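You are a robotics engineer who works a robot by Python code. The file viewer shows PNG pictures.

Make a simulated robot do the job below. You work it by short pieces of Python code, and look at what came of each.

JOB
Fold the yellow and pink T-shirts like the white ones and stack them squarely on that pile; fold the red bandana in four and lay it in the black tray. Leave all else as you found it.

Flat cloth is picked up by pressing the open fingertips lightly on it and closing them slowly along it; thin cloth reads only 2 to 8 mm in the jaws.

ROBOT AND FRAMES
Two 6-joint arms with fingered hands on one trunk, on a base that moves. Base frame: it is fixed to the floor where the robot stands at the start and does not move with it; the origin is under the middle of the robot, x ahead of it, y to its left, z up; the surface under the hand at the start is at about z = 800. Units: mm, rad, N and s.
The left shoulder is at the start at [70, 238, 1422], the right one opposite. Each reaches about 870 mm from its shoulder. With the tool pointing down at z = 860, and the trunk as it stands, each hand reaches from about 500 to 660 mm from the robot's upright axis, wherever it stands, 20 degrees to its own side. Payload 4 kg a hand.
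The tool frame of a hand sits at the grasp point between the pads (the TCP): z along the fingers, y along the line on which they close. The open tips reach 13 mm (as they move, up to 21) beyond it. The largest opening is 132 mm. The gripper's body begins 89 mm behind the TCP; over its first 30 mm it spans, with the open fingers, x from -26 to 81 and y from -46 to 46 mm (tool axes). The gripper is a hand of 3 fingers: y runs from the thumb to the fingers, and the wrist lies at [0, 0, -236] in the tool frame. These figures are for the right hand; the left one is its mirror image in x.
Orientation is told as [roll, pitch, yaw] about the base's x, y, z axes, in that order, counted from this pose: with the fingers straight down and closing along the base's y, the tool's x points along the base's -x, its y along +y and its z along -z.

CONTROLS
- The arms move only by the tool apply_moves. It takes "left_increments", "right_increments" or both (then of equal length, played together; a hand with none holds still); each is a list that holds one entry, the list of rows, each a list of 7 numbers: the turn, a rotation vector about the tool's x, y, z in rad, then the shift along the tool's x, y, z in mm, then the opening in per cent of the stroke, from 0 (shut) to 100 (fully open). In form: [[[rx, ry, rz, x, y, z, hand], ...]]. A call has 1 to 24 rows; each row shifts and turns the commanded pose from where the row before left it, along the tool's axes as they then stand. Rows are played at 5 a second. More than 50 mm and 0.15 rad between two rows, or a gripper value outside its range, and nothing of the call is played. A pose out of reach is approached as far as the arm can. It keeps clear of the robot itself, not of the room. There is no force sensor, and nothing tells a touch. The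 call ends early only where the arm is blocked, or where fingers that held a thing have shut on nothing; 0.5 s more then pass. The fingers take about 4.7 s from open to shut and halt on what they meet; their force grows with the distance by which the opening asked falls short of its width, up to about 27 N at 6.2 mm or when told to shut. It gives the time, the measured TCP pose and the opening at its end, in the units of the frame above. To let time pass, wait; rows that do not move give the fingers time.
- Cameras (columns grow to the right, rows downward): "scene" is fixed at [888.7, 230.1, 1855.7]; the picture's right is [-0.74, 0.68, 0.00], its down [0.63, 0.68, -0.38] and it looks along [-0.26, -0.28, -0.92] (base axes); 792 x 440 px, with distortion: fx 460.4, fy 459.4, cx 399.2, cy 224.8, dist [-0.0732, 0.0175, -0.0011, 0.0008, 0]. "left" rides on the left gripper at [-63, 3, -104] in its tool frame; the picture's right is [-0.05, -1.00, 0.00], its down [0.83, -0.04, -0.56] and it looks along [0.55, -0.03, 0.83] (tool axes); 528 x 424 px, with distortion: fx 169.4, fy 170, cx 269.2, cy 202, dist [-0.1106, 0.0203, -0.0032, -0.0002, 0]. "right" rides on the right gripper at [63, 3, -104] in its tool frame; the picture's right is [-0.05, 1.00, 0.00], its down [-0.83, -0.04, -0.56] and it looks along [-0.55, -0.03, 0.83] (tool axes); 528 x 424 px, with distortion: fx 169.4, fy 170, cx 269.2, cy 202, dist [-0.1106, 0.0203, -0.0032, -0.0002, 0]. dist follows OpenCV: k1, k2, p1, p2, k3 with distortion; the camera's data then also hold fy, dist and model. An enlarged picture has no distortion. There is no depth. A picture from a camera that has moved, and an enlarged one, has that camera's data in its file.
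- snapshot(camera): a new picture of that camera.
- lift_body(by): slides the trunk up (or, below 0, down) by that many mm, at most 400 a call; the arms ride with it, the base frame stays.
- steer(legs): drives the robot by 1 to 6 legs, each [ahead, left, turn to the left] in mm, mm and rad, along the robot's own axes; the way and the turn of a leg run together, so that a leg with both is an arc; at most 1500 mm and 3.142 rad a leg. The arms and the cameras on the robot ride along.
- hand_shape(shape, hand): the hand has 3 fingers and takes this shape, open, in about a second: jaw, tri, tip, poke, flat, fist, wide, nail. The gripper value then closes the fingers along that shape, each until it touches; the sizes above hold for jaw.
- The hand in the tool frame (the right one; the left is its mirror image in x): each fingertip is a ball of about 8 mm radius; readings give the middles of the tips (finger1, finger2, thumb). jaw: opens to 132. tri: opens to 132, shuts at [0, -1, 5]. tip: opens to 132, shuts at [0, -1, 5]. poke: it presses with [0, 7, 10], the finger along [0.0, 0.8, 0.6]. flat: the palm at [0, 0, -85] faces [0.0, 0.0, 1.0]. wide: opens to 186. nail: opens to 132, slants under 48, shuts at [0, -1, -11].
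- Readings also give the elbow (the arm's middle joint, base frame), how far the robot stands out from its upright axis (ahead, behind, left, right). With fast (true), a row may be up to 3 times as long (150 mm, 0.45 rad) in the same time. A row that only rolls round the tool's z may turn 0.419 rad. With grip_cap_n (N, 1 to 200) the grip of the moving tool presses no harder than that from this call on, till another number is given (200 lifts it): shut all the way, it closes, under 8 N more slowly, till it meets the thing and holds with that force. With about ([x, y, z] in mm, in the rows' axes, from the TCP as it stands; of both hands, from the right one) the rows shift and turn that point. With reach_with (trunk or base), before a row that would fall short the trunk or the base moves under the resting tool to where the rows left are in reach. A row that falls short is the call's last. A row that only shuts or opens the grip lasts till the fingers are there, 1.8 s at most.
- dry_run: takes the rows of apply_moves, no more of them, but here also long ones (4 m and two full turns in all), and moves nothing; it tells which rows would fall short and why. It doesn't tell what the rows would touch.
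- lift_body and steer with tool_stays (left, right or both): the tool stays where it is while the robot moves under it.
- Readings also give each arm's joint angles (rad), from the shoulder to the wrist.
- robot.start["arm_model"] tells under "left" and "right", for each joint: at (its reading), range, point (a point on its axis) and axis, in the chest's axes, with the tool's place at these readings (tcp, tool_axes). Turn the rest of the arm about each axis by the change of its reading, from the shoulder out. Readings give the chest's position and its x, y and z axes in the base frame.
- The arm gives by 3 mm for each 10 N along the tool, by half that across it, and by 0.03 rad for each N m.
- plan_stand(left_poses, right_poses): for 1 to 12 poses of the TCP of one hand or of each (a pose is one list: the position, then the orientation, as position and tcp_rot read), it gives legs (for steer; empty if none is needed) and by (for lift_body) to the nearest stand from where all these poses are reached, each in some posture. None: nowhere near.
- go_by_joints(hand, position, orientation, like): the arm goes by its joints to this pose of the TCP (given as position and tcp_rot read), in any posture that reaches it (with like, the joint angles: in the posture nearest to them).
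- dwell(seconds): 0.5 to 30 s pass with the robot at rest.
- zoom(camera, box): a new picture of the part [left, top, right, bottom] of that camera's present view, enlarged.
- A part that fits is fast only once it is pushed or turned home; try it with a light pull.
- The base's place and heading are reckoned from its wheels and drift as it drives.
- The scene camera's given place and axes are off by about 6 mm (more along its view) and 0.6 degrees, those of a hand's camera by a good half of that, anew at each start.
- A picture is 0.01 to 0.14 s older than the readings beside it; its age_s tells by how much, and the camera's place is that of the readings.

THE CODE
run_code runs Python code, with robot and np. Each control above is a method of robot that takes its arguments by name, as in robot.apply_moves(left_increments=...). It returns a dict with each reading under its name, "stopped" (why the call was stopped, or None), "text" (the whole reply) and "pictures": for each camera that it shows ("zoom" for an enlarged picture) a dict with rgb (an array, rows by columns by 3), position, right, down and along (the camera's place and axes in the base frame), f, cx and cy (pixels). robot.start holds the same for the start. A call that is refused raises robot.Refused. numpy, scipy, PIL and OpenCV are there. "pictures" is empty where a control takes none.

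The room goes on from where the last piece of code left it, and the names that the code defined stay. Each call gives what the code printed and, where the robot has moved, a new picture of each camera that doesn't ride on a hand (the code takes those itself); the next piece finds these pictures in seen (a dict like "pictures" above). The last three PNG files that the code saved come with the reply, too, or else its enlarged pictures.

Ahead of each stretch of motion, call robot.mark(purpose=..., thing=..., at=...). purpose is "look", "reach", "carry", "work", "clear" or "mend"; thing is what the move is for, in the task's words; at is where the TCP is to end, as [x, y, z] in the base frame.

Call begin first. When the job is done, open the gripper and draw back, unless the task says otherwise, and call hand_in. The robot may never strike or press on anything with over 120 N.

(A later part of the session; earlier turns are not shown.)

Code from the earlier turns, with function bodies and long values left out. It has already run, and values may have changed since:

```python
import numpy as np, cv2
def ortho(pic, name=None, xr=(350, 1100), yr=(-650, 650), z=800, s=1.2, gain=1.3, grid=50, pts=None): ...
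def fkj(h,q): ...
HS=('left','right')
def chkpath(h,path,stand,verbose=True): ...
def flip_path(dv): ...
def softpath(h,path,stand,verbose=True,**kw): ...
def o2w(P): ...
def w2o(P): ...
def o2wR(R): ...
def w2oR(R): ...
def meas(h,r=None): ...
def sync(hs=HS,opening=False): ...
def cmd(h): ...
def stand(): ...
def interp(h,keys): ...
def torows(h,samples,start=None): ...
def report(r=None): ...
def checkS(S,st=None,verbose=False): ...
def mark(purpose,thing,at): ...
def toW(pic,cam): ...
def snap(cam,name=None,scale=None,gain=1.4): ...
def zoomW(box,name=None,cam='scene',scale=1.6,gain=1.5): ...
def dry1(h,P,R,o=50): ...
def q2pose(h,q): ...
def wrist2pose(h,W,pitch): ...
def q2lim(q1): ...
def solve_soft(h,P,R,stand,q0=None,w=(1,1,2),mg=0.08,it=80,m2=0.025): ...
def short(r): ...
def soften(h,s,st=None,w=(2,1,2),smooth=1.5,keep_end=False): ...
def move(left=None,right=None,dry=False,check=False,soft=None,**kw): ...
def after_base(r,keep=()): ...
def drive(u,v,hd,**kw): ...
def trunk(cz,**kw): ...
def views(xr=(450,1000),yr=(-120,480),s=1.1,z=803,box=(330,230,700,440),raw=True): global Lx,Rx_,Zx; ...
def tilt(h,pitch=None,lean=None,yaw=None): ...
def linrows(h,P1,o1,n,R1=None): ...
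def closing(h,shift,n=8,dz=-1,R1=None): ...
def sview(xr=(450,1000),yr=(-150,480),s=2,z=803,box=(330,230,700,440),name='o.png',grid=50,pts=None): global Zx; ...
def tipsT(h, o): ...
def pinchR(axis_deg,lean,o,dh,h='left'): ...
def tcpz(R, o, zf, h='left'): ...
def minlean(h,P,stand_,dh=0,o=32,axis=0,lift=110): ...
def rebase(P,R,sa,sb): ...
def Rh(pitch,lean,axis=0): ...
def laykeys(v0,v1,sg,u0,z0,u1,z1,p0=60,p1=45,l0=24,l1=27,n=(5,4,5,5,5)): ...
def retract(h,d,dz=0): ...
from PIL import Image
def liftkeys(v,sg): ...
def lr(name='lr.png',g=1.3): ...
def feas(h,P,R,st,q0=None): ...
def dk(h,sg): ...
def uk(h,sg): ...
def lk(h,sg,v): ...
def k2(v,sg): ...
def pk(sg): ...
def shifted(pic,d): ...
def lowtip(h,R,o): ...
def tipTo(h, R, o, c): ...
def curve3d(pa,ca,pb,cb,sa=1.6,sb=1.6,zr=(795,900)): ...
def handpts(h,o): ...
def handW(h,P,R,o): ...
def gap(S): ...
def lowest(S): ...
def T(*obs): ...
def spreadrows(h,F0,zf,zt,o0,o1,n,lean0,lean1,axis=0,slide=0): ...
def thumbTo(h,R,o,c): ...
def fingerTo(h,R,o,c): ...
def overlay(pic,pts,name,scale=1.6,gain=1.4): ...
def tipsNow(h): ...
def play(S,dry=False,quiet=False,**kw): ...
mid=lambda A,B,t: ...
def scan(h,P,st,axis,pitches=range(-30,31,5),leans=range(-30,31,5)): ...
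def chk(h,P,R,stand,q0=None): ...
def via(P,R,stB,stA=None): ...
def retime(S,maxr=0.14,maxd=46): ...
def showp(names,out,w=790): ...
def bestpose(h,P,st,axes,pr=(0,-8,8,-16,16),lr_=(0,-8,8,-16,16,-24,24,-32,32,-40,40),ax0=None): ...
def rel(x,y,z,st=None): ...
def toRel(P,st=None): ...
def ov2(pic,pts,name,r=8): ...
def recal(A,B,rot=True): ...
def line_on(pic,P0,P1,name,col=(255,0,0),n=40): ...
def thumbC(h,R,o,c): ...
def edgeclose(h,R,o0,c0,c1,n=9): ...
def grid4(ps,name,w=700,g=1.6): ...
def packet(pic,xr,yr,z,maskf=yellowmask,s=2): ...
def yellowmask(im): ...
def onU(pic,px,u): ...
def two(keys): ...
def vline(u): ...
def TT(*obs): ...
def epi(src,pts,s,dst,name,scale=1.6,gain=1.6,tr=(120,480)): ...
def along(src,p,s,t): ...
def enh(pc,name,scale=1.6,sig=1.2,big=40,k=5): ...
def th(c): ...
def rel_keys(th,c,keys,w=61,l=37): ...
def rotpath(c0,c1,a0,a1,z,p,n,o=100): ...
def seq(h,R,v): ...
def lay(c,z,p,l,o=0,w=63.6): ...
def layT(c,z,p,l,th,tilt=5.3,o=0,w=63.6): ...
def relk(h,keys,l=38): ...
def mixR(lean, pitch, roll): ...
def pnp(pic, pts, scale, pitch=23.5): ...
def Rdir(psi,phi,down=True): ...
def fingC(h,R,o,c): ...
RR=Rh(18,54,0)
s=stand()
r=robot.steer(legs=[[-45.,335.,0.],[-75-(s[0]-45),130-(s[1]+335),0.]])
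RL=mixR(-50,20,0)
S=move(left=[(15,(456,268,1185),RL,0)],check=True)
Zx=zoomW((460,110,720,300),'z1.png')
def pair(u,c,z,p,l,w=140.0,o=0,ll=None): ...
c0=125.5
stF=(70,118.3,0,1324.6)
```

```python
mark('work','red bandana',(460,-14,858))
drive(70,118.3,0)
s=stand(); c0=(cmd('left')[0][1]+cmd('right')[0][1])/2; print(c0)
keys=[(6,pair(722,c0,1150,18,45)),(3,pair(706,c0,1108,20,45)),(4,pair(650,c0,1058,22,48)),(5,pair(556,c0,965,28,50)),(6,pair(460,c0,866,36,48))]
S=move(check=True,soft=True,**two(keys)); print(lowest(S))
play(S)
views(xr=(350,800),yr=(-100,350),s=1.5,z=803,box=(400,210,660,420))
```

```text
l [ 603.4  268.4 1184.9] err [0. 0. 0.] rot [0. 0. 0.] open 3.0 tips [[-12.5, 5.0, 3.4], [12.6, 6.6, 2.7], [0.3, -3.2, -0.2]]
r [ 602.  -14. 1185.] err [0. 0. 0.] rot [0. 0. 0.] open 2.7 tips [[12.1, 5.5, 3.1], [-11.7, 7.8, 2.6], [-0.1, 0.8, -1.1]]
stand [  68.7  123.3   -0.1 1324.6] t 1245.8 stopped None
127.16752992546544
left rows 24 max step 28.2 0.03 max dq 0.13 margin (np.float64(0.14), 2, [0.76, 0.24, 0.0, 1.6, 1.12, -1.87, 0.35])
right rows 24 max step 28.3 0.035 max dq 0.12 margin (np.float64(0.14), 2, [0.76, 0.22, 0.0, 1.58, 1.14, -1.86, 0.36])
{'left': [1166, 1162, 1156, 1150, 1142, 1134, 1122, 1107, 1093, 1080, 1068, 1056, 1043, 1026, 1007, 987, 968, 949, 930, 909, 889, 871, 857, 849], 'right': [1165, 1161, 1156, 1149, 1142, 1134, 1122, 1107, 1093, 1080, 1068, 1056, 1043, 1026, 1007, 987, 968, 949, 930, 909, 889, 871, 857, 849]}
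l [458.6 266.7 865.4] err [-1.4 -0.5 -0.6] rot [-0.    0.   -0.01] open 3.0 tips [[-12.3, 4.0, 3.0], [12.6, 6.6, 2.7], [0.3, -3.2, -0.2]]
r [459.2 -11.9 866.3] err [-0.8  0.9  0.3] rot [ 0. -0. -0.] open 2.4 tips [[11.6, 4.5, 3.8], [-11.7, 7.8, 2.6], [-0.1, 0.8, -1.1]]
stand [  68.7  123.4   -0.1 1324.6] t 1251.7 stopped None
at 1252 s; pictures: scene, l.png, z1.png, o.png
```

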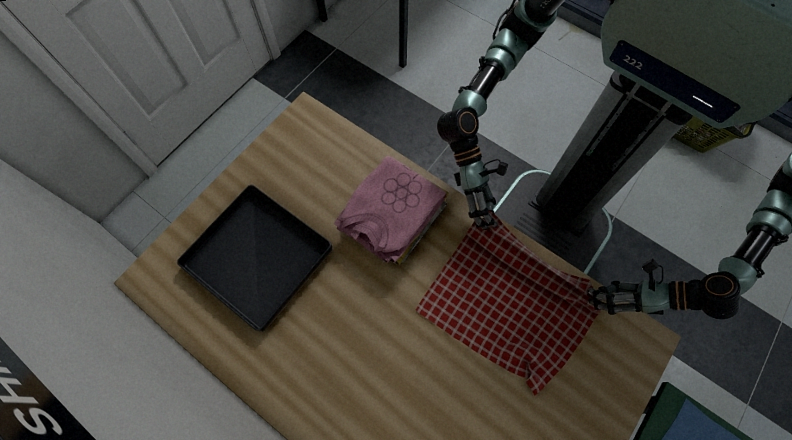

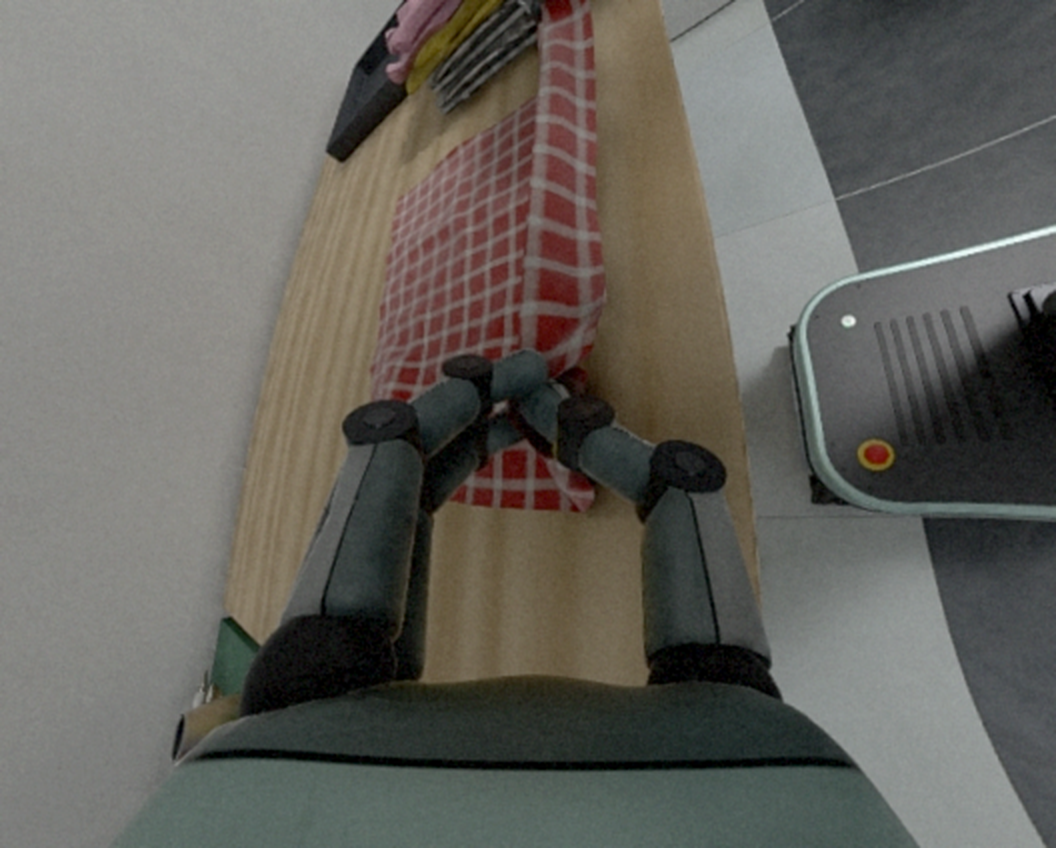

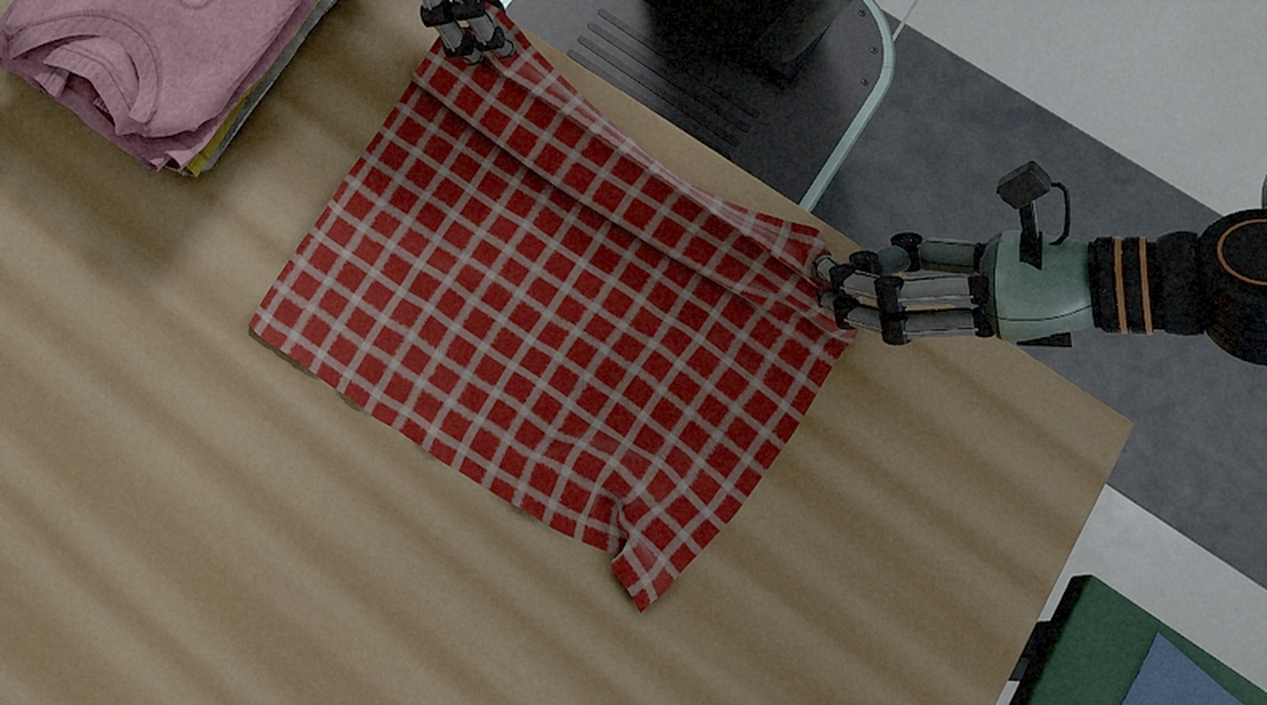

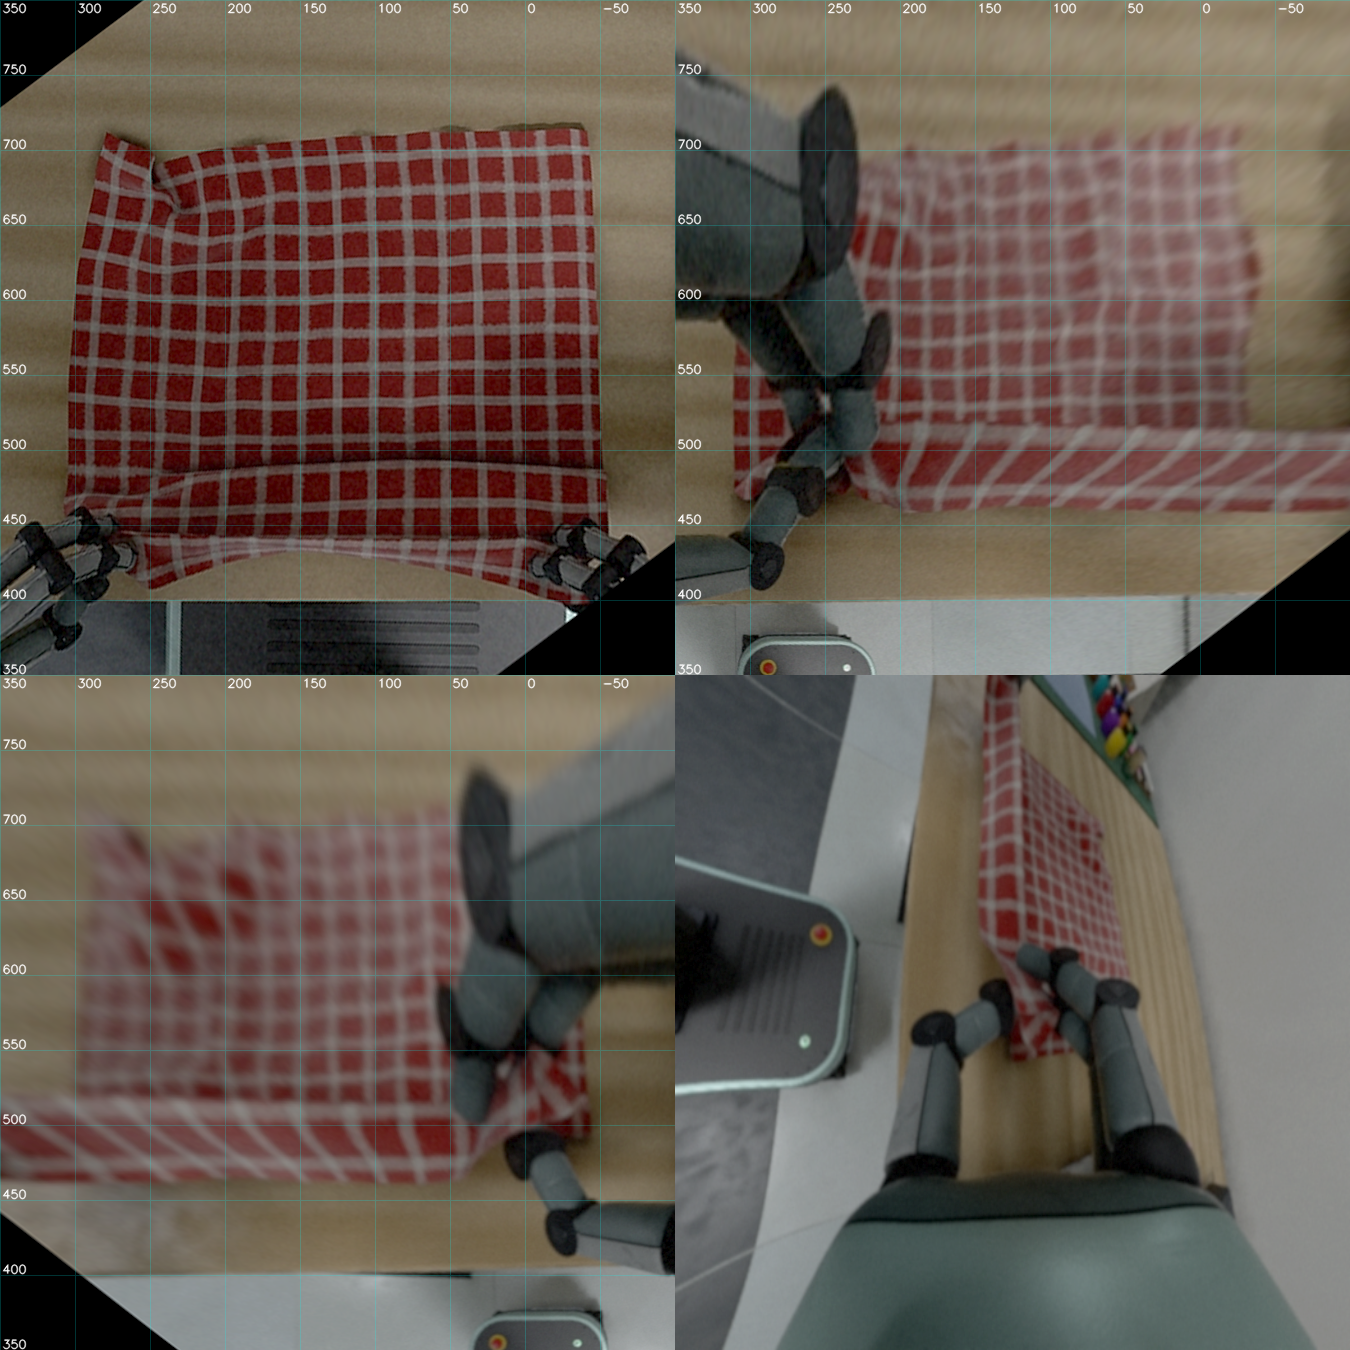

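```python
mark('work','red bandana',(378,-12,822))
drive(-3,123.4,0)
c0=(cmd('left')[0][1]+cmd('right')[0][1])/2
k=pair(376,c0,826,44,50,w=139,ll=45)
S=move(check=True,**two([(5,k)])); print(lowest(S))
play(S)
views(xr=(320,770),yr=(-100,350),s=1.5,z=803,box=(400,190,660,400))
```

```text
l [386.2 267.4 865.9] err [0. 0. 0.] rot [0. 0. 0.] open 3.0 tips [[-12.3, 4.0, 3.0], [12.6, 6.6, 2.7], [0.3, -3.2, -0.2]]
r [386.7 -11.3 865.9] err [0. 0. 0.] rot [0. 0. 0.] open 2.4 tips [[11.6, 4.5, 3.8], [-11.7, 7.8, 2.6], [-0.1, 0.8, -1.1]]
stand [  -4.3  120.6   -0.  1324.6] t 1253.4 stopped None
left rows 5 max step 10.8 0.039 max dq 0.08 margin (np.float64(0.45), 4, [-0.46, 0.29, 0.0, 1.84, 1.31, -0.88, -0.75])
right rows 5 max step 10.8 0.038 max dq 0.1 margin (np.float64(0.42), 4, [-0.41, 0.26, 0.0, 1.78, 1.38, -0.96, -0.82])
{'left': [843, 833, 822, 813, 807], 'right': [843, 833, 822, 812, 806]}
l [376.2 267.1 825.8] err [ 0.2  0.  -0.2] rot [-0.  0.  0.] open 3.0 tips [[-12.3, 4.0, 3.0], [12.6, 6.6, 2.7], [0.3, -3.2, -0.2]]
r [375.9 -10.2 826. ] err [-0.1  0.7  0. ] rot [ 0.  0. -0.] open 2.4 tips [[11.6, 4.5, 3.8], [-11.7, 7.8, 2.6], [-0.1, 0.8, -1.1]]
stand [  -4.1  120.6   -0.  1324.6] t 1255.0 stopped None
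at 1255 s; pictures: scene, l.png, z1.png, o.png
```

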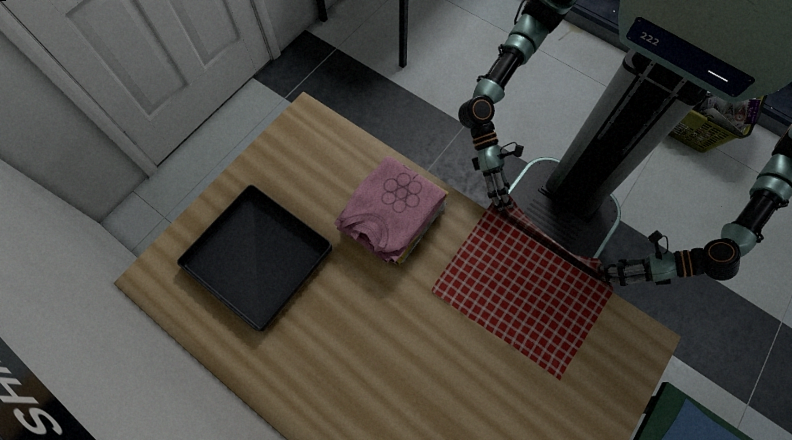

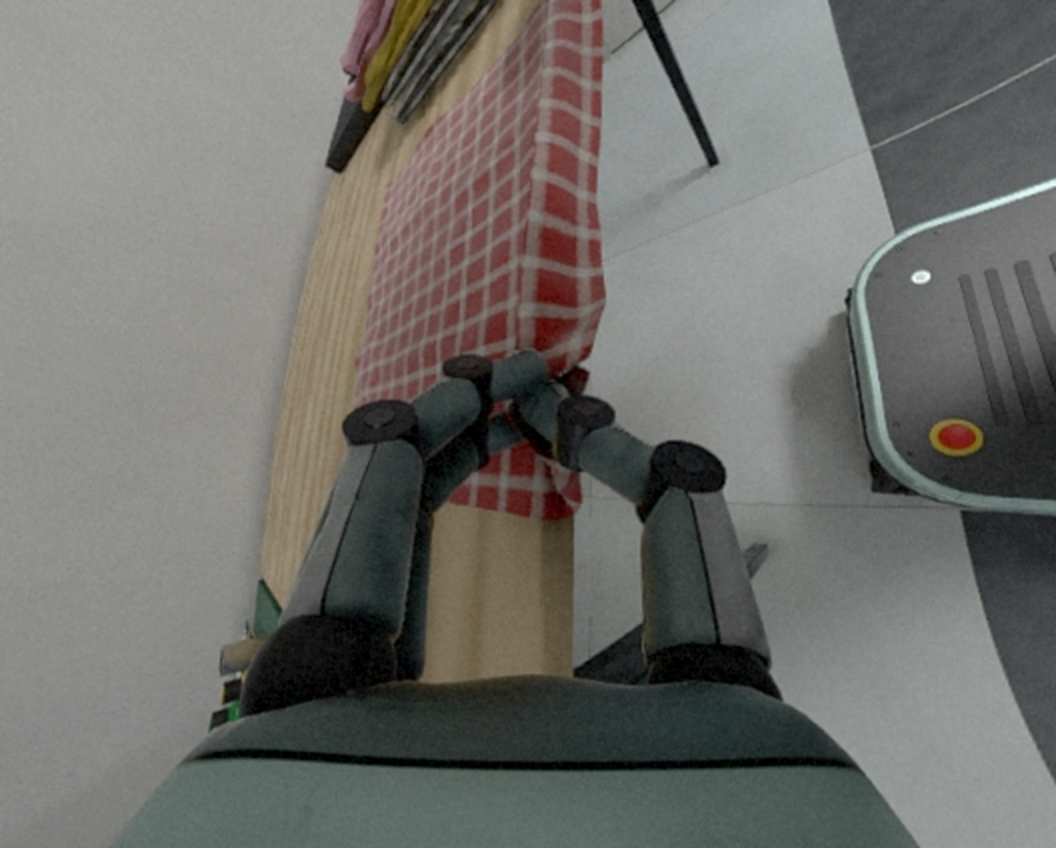

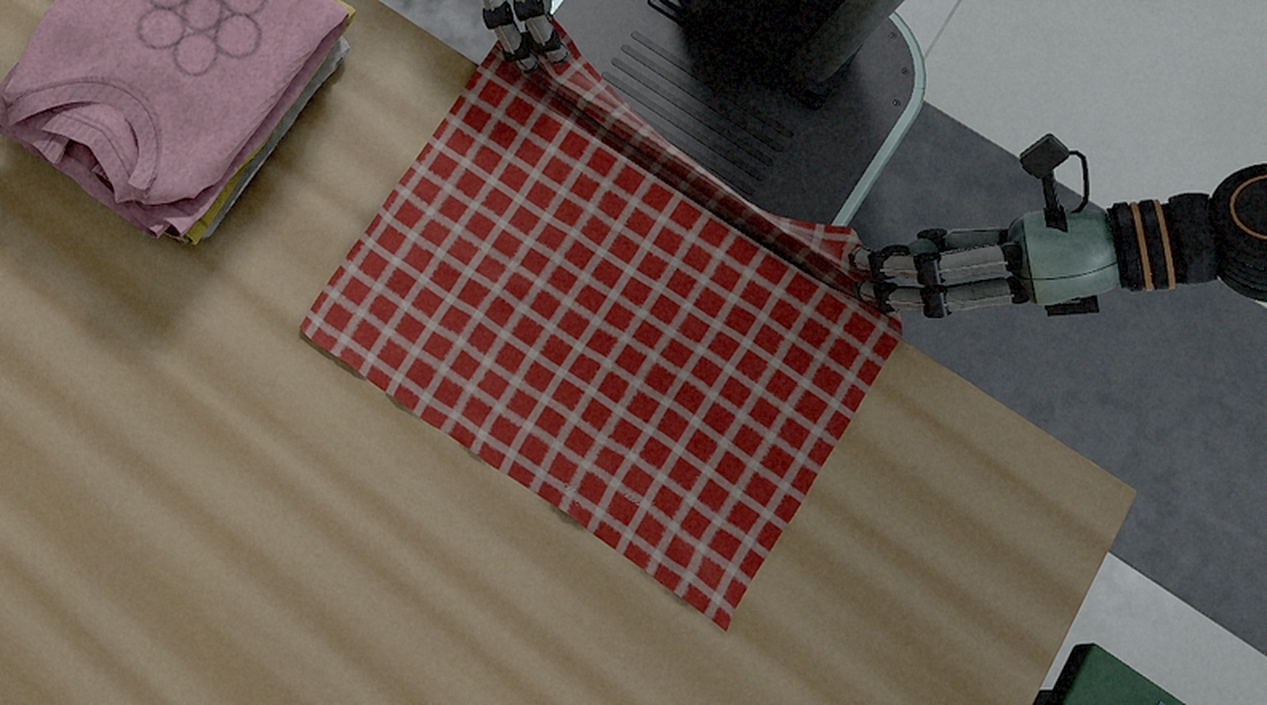

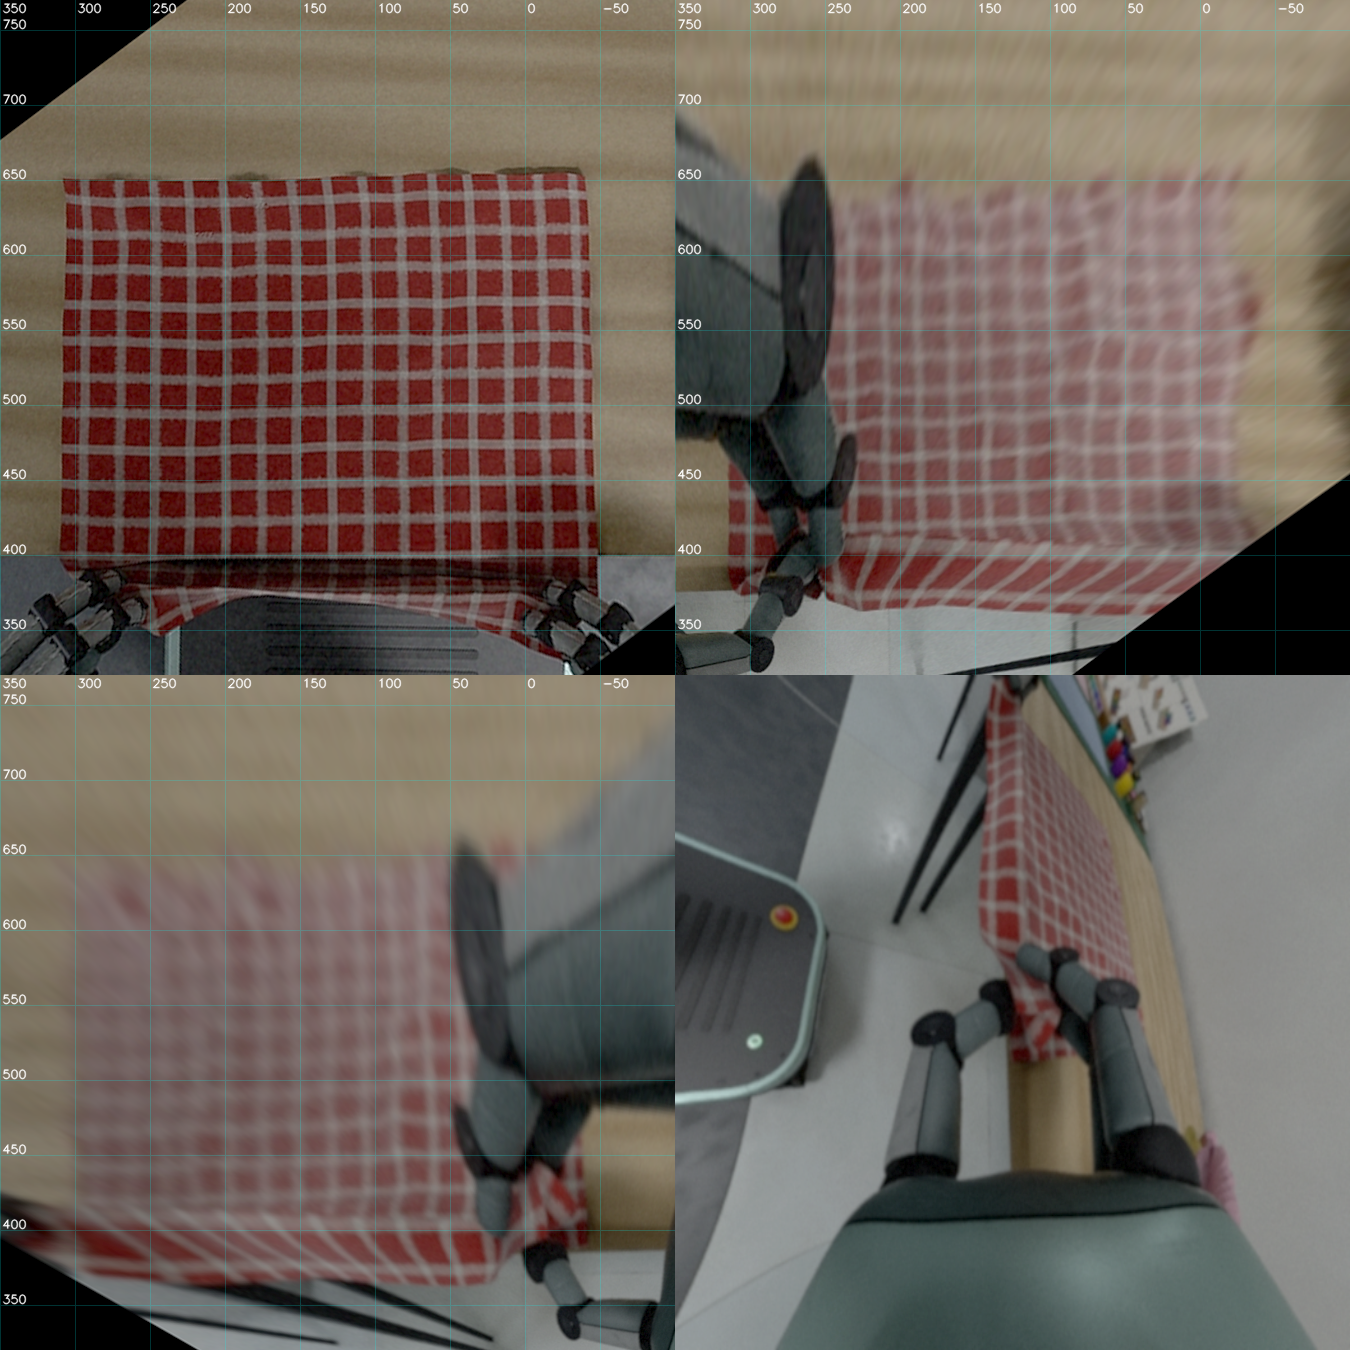

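```python
c1=c0-2
keys=[(3,pair(386,c0,866,40,49,w=139,ll=45)),(4,pair(432,c1,915,28,48,w=139,ll=45)),(4,pair(488,c1,944,12,47,w=139,ll=45))]
S=move(check=True,soft=True,**two(keys))
mark('work','red bandana',(620,-15,830))
play(S)
drive(112,120.6,0,tool_stays='both')
views(xr=(380,760),yr=(-80,340),s=1.6,z=803,box=(400,190,660,400))
```

```text
left rows 11 max step 19.2 0.086 max dq 0.11 margin (np.float64(0.37), 10, [0.17, 0.26, 0.0, 1.76, 1.05, -1.64, 0.14])
right rows 11 max step 19.2 0.086 max dq 0.11 margin (np.float64(0.37), 10, [0.17, 0.23, 0.0, 1.75, 1.06, -1.63, 0.12])
l [488.8 264.4 943.8] err [ 0.8 -0.7 -0.2] rot [-0.  0. -0.] open 2.7 tips [[-12.1, 4.6, 2.7], [12.4, 5.4, 4.2], [0.3, -3.2, -0.2]]
r [489.1 -12.7 943.4] err [ 1.1  0.2 -0.6] rot [ 0. -0. -0.] open 2.2 tips [[11.6, 4.5, 3.8], [-12.2, 6.1, 2.3], [-0.1, 0.8, -1.1]]
stand [  -4.1  120.6   -0.  1324.5] t 1257.7 stopped None
l [486.7 263.8 944.4] err [0. 0. 0.] rot [0. 0. 0.] open 2.7 tips [[-12.1, 4.6, 2.7], [12.4, 5.4, 4.2], [0.3, -3.2, -0.2]]
r [487.3 -13.6 944.4] err [0. 0. 0.] rot [0. 0. 0.] open 2.2 tips [[11.6, 4.5, 3.8], [-12.2, 6.1, 2.3], [-0.1, 0.8, -1.1]]
stand [ 114.3  120.2   -0.  1324.6] t 1260.7 stopped None
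at 1261 s; pictures: scene, l.png, z1.png, o.png
```

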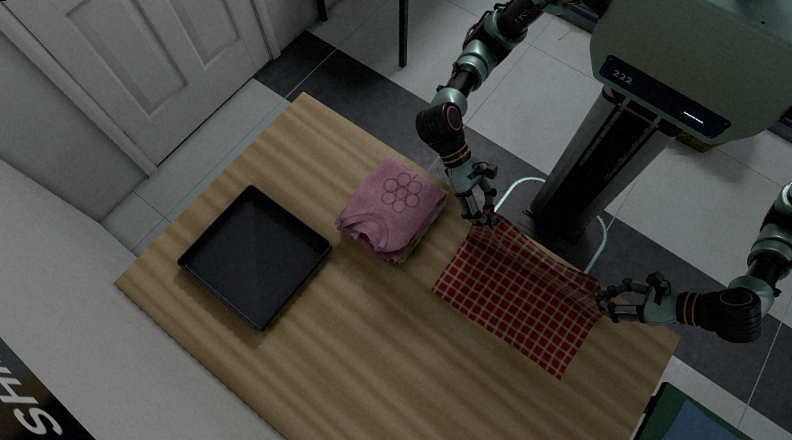

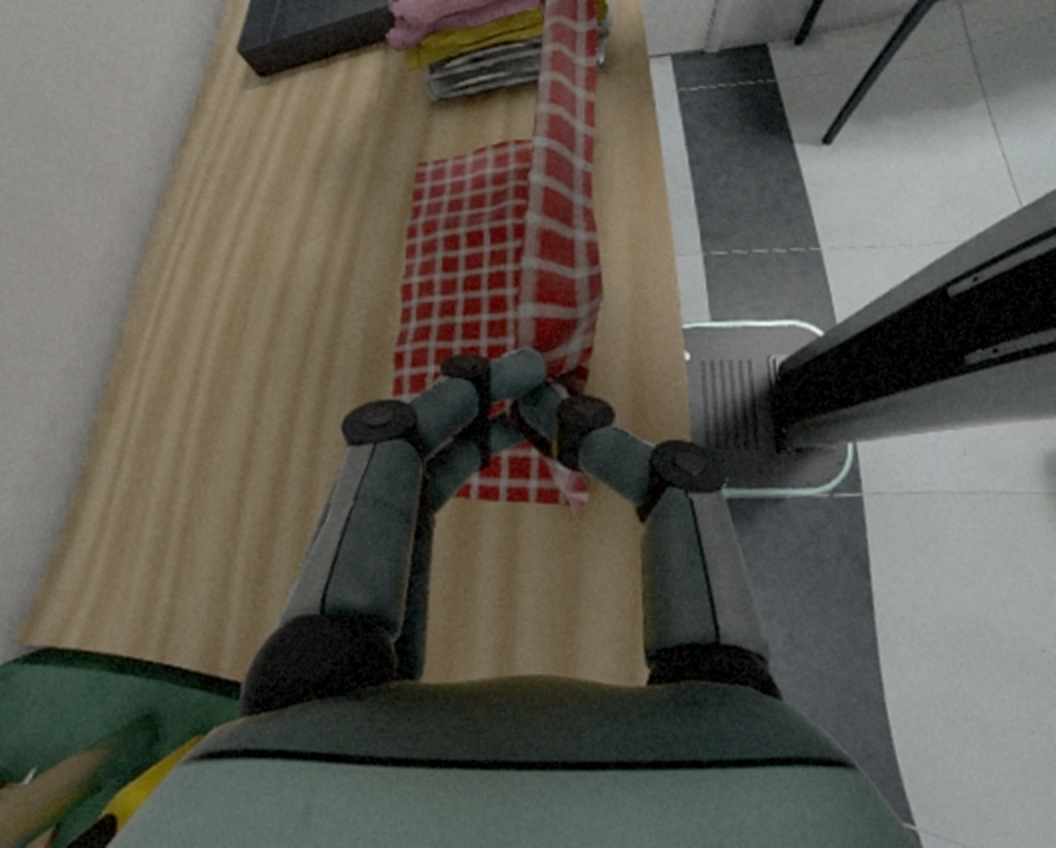

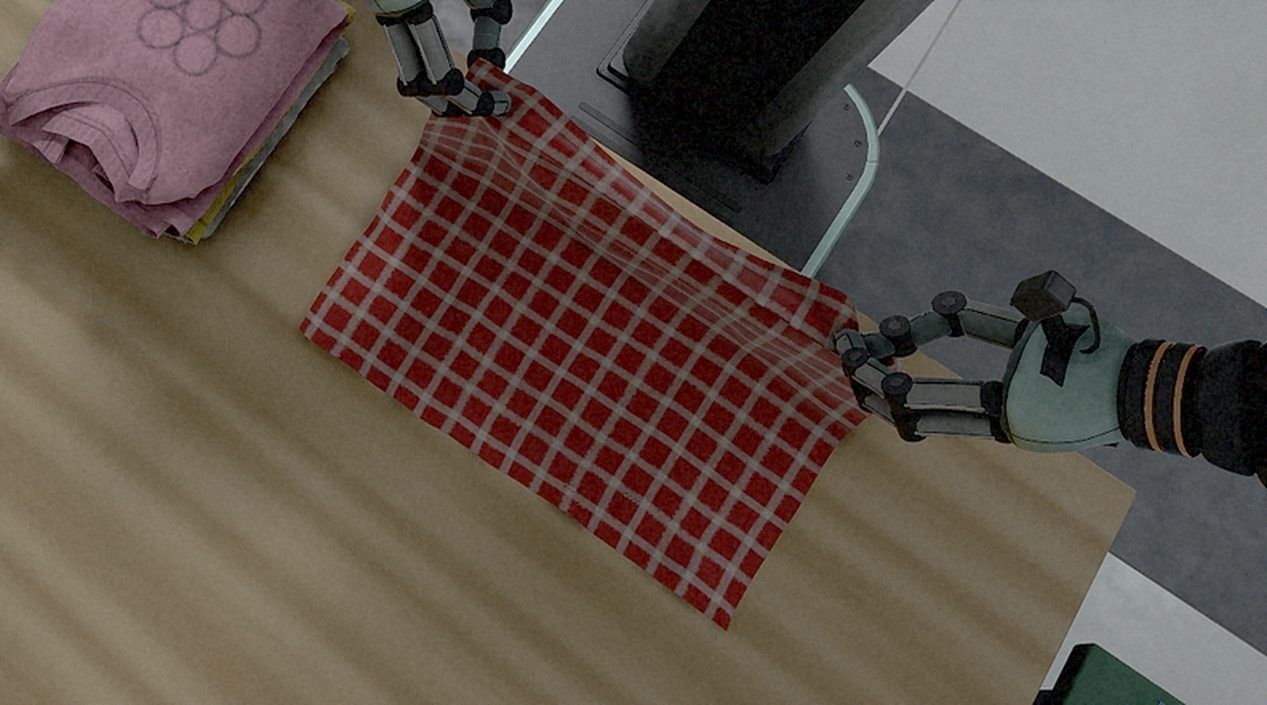

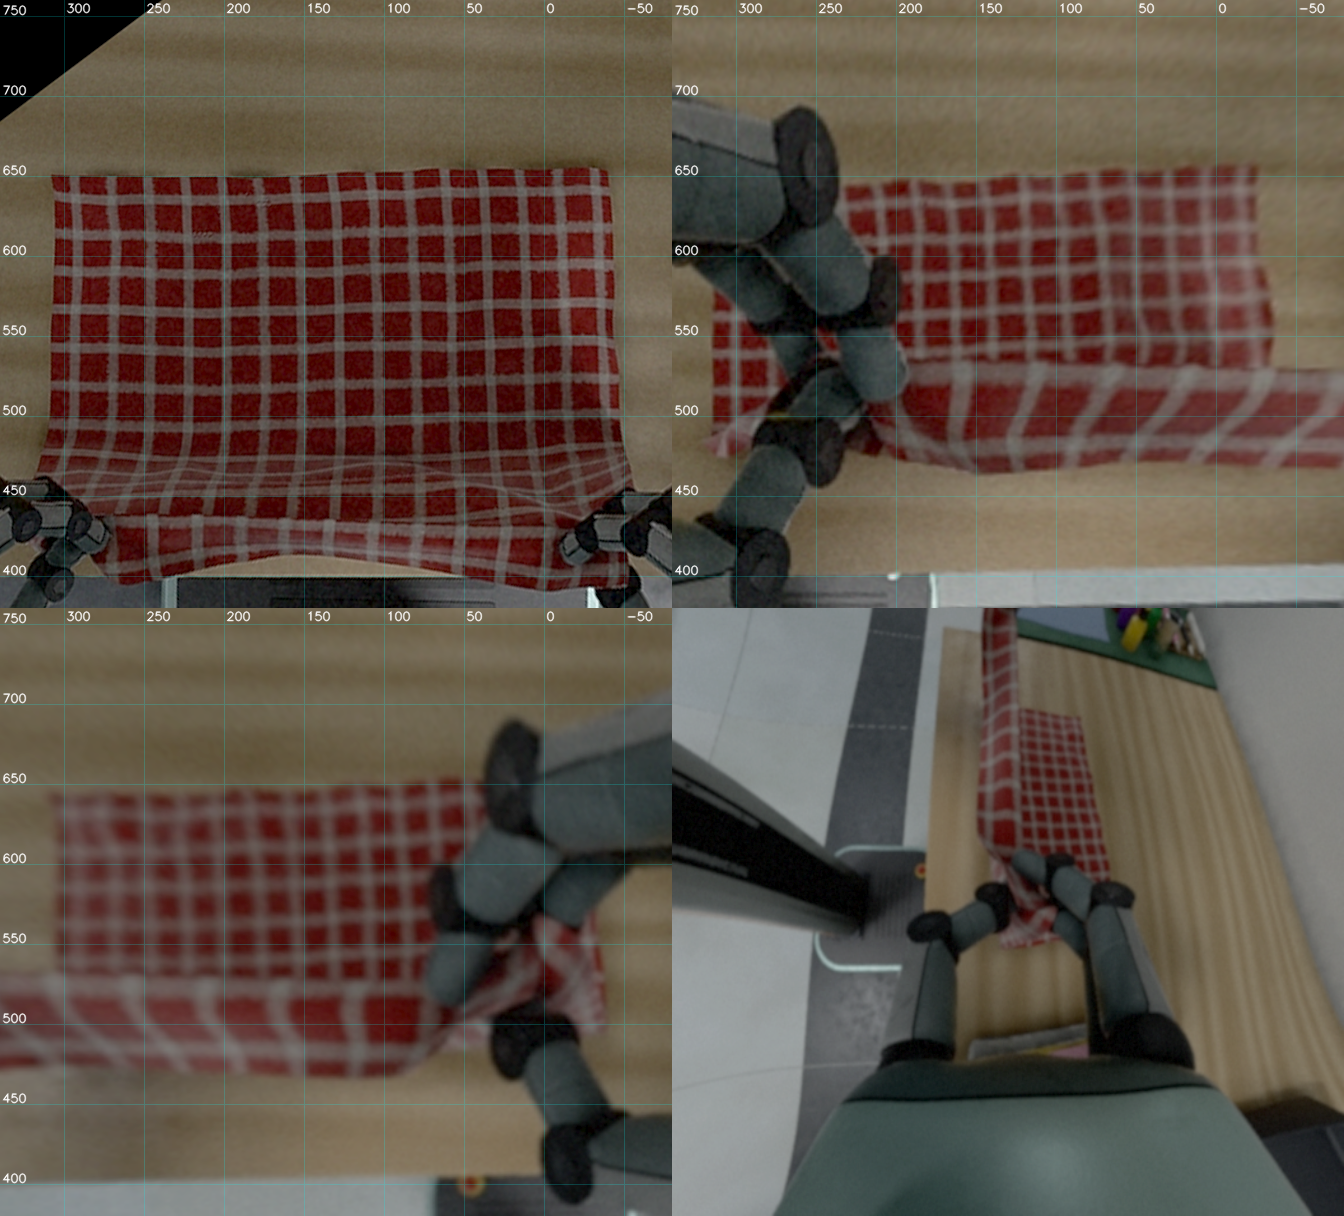

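```python
a=zoomW((465,205,625,325),'a.png',cam='scene',scale=1.9,gain=1.7)
A=ortho(a,None,xr=(440,530),yr=(-70,330),z=944,s=3.2,gain=1.6,grid=20)
B=ortho(Zx,None,xr=(410,560),yr=(-70,330),z=803,s=3.2,gain=1.6,grid=20)
Image.fromarray(np.vstack([B,A])).save('o.png')
```

```text
at 1261 s; pictures: a.png, o.png
```

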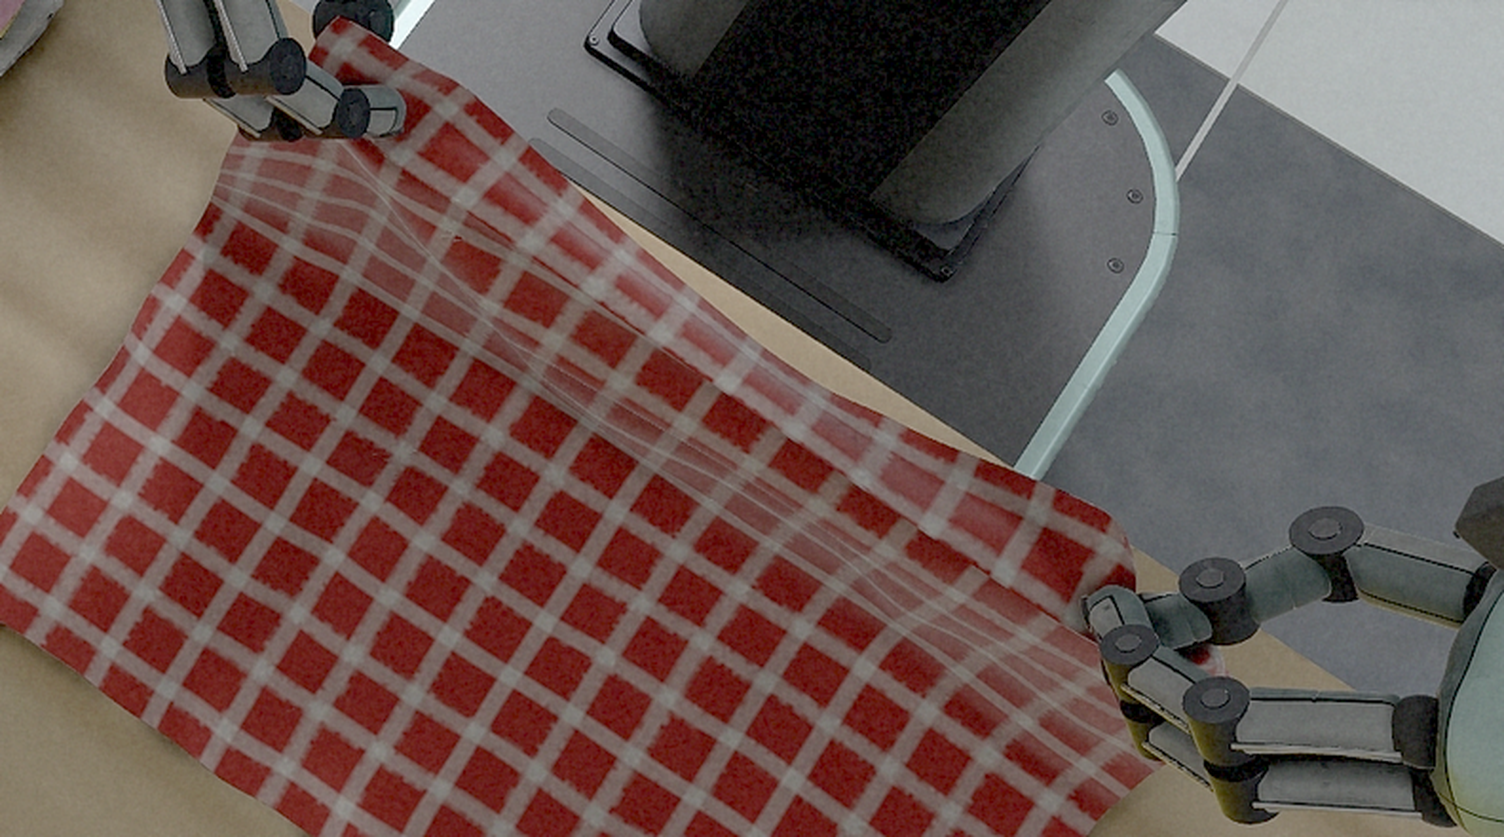

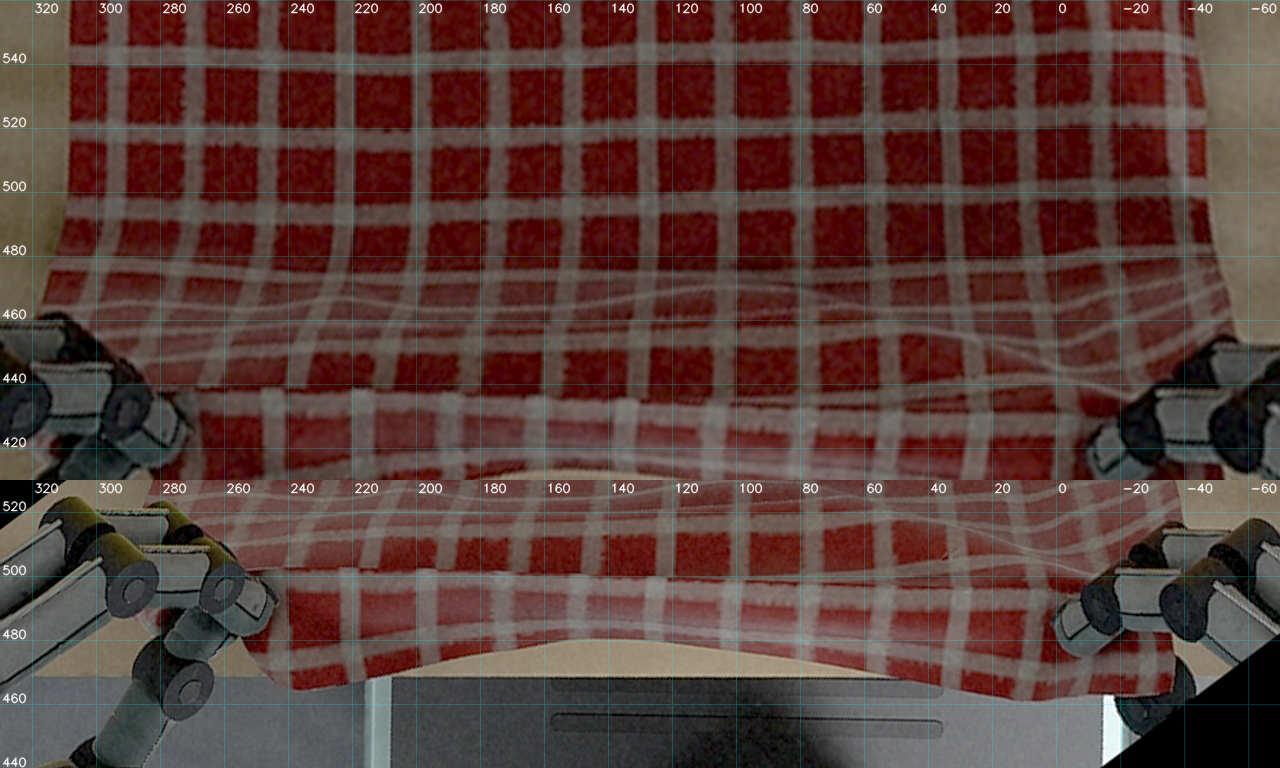

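```python
c1=(cmd('left')[0][1]+cmd('right')[0][1])/2+2.5
keys=[(4,pair(552,c1,912,-4,46,w=138.5,ll=44)),(4,pair(603,c1,862,-16,45,w=138.5,ll=43))]
S=move(check=True,soft=True,**two(keys)); print(lowest(S))
mark('work','red bandana',(620,-12,830))
play(S)
views(xr=(400,760),yr=(-80,340),s=1.6,z=805,box=(410,210,650,400))
```

```text
left rows 8 max step 21.8 0.084 max dq 0.15 margin (np.float64(0.16), 5, [0.28, 0.18, 0.0, 1.44, 0.97, -1.84, 0.23])
right rows 8 max step 21.8 0.085 max dq 0.15 margin (np.float64(0.18), 5, [0.28, 0.16, 0.0, 1.44, 0.97, -1.83, 0.24])
{'left': [921, 913, 902, 891, 878, 862, 848, 840], 'right': [921, 912, 902, 891, 878, 862, 848, 839]}
l [604.1 265.8 861.4] err [ 1.1 -0.3 -0.6] rot [-0. -0. -0.] open 2.4 tips [[-12.1, 4.1, 4.1], [12.4, 5.4, 4.2], [0.3, -3.2, -0.2]]
r [603.7 -10.8 861.2] err [ 0.7  0.  -0.8] rot [ 0. -0.  0.] open 1.9 tips [[12.4, 3.3, 4.1], [-12.2, 6.1, 2.3], [-0.1, 0.8, -1.1]]
stand [ 114.2  120.1   -0.  1324.6] t 1263.5 stopped None
at 1264 s; pictures: scene, l.png, z1.png, o.png
```

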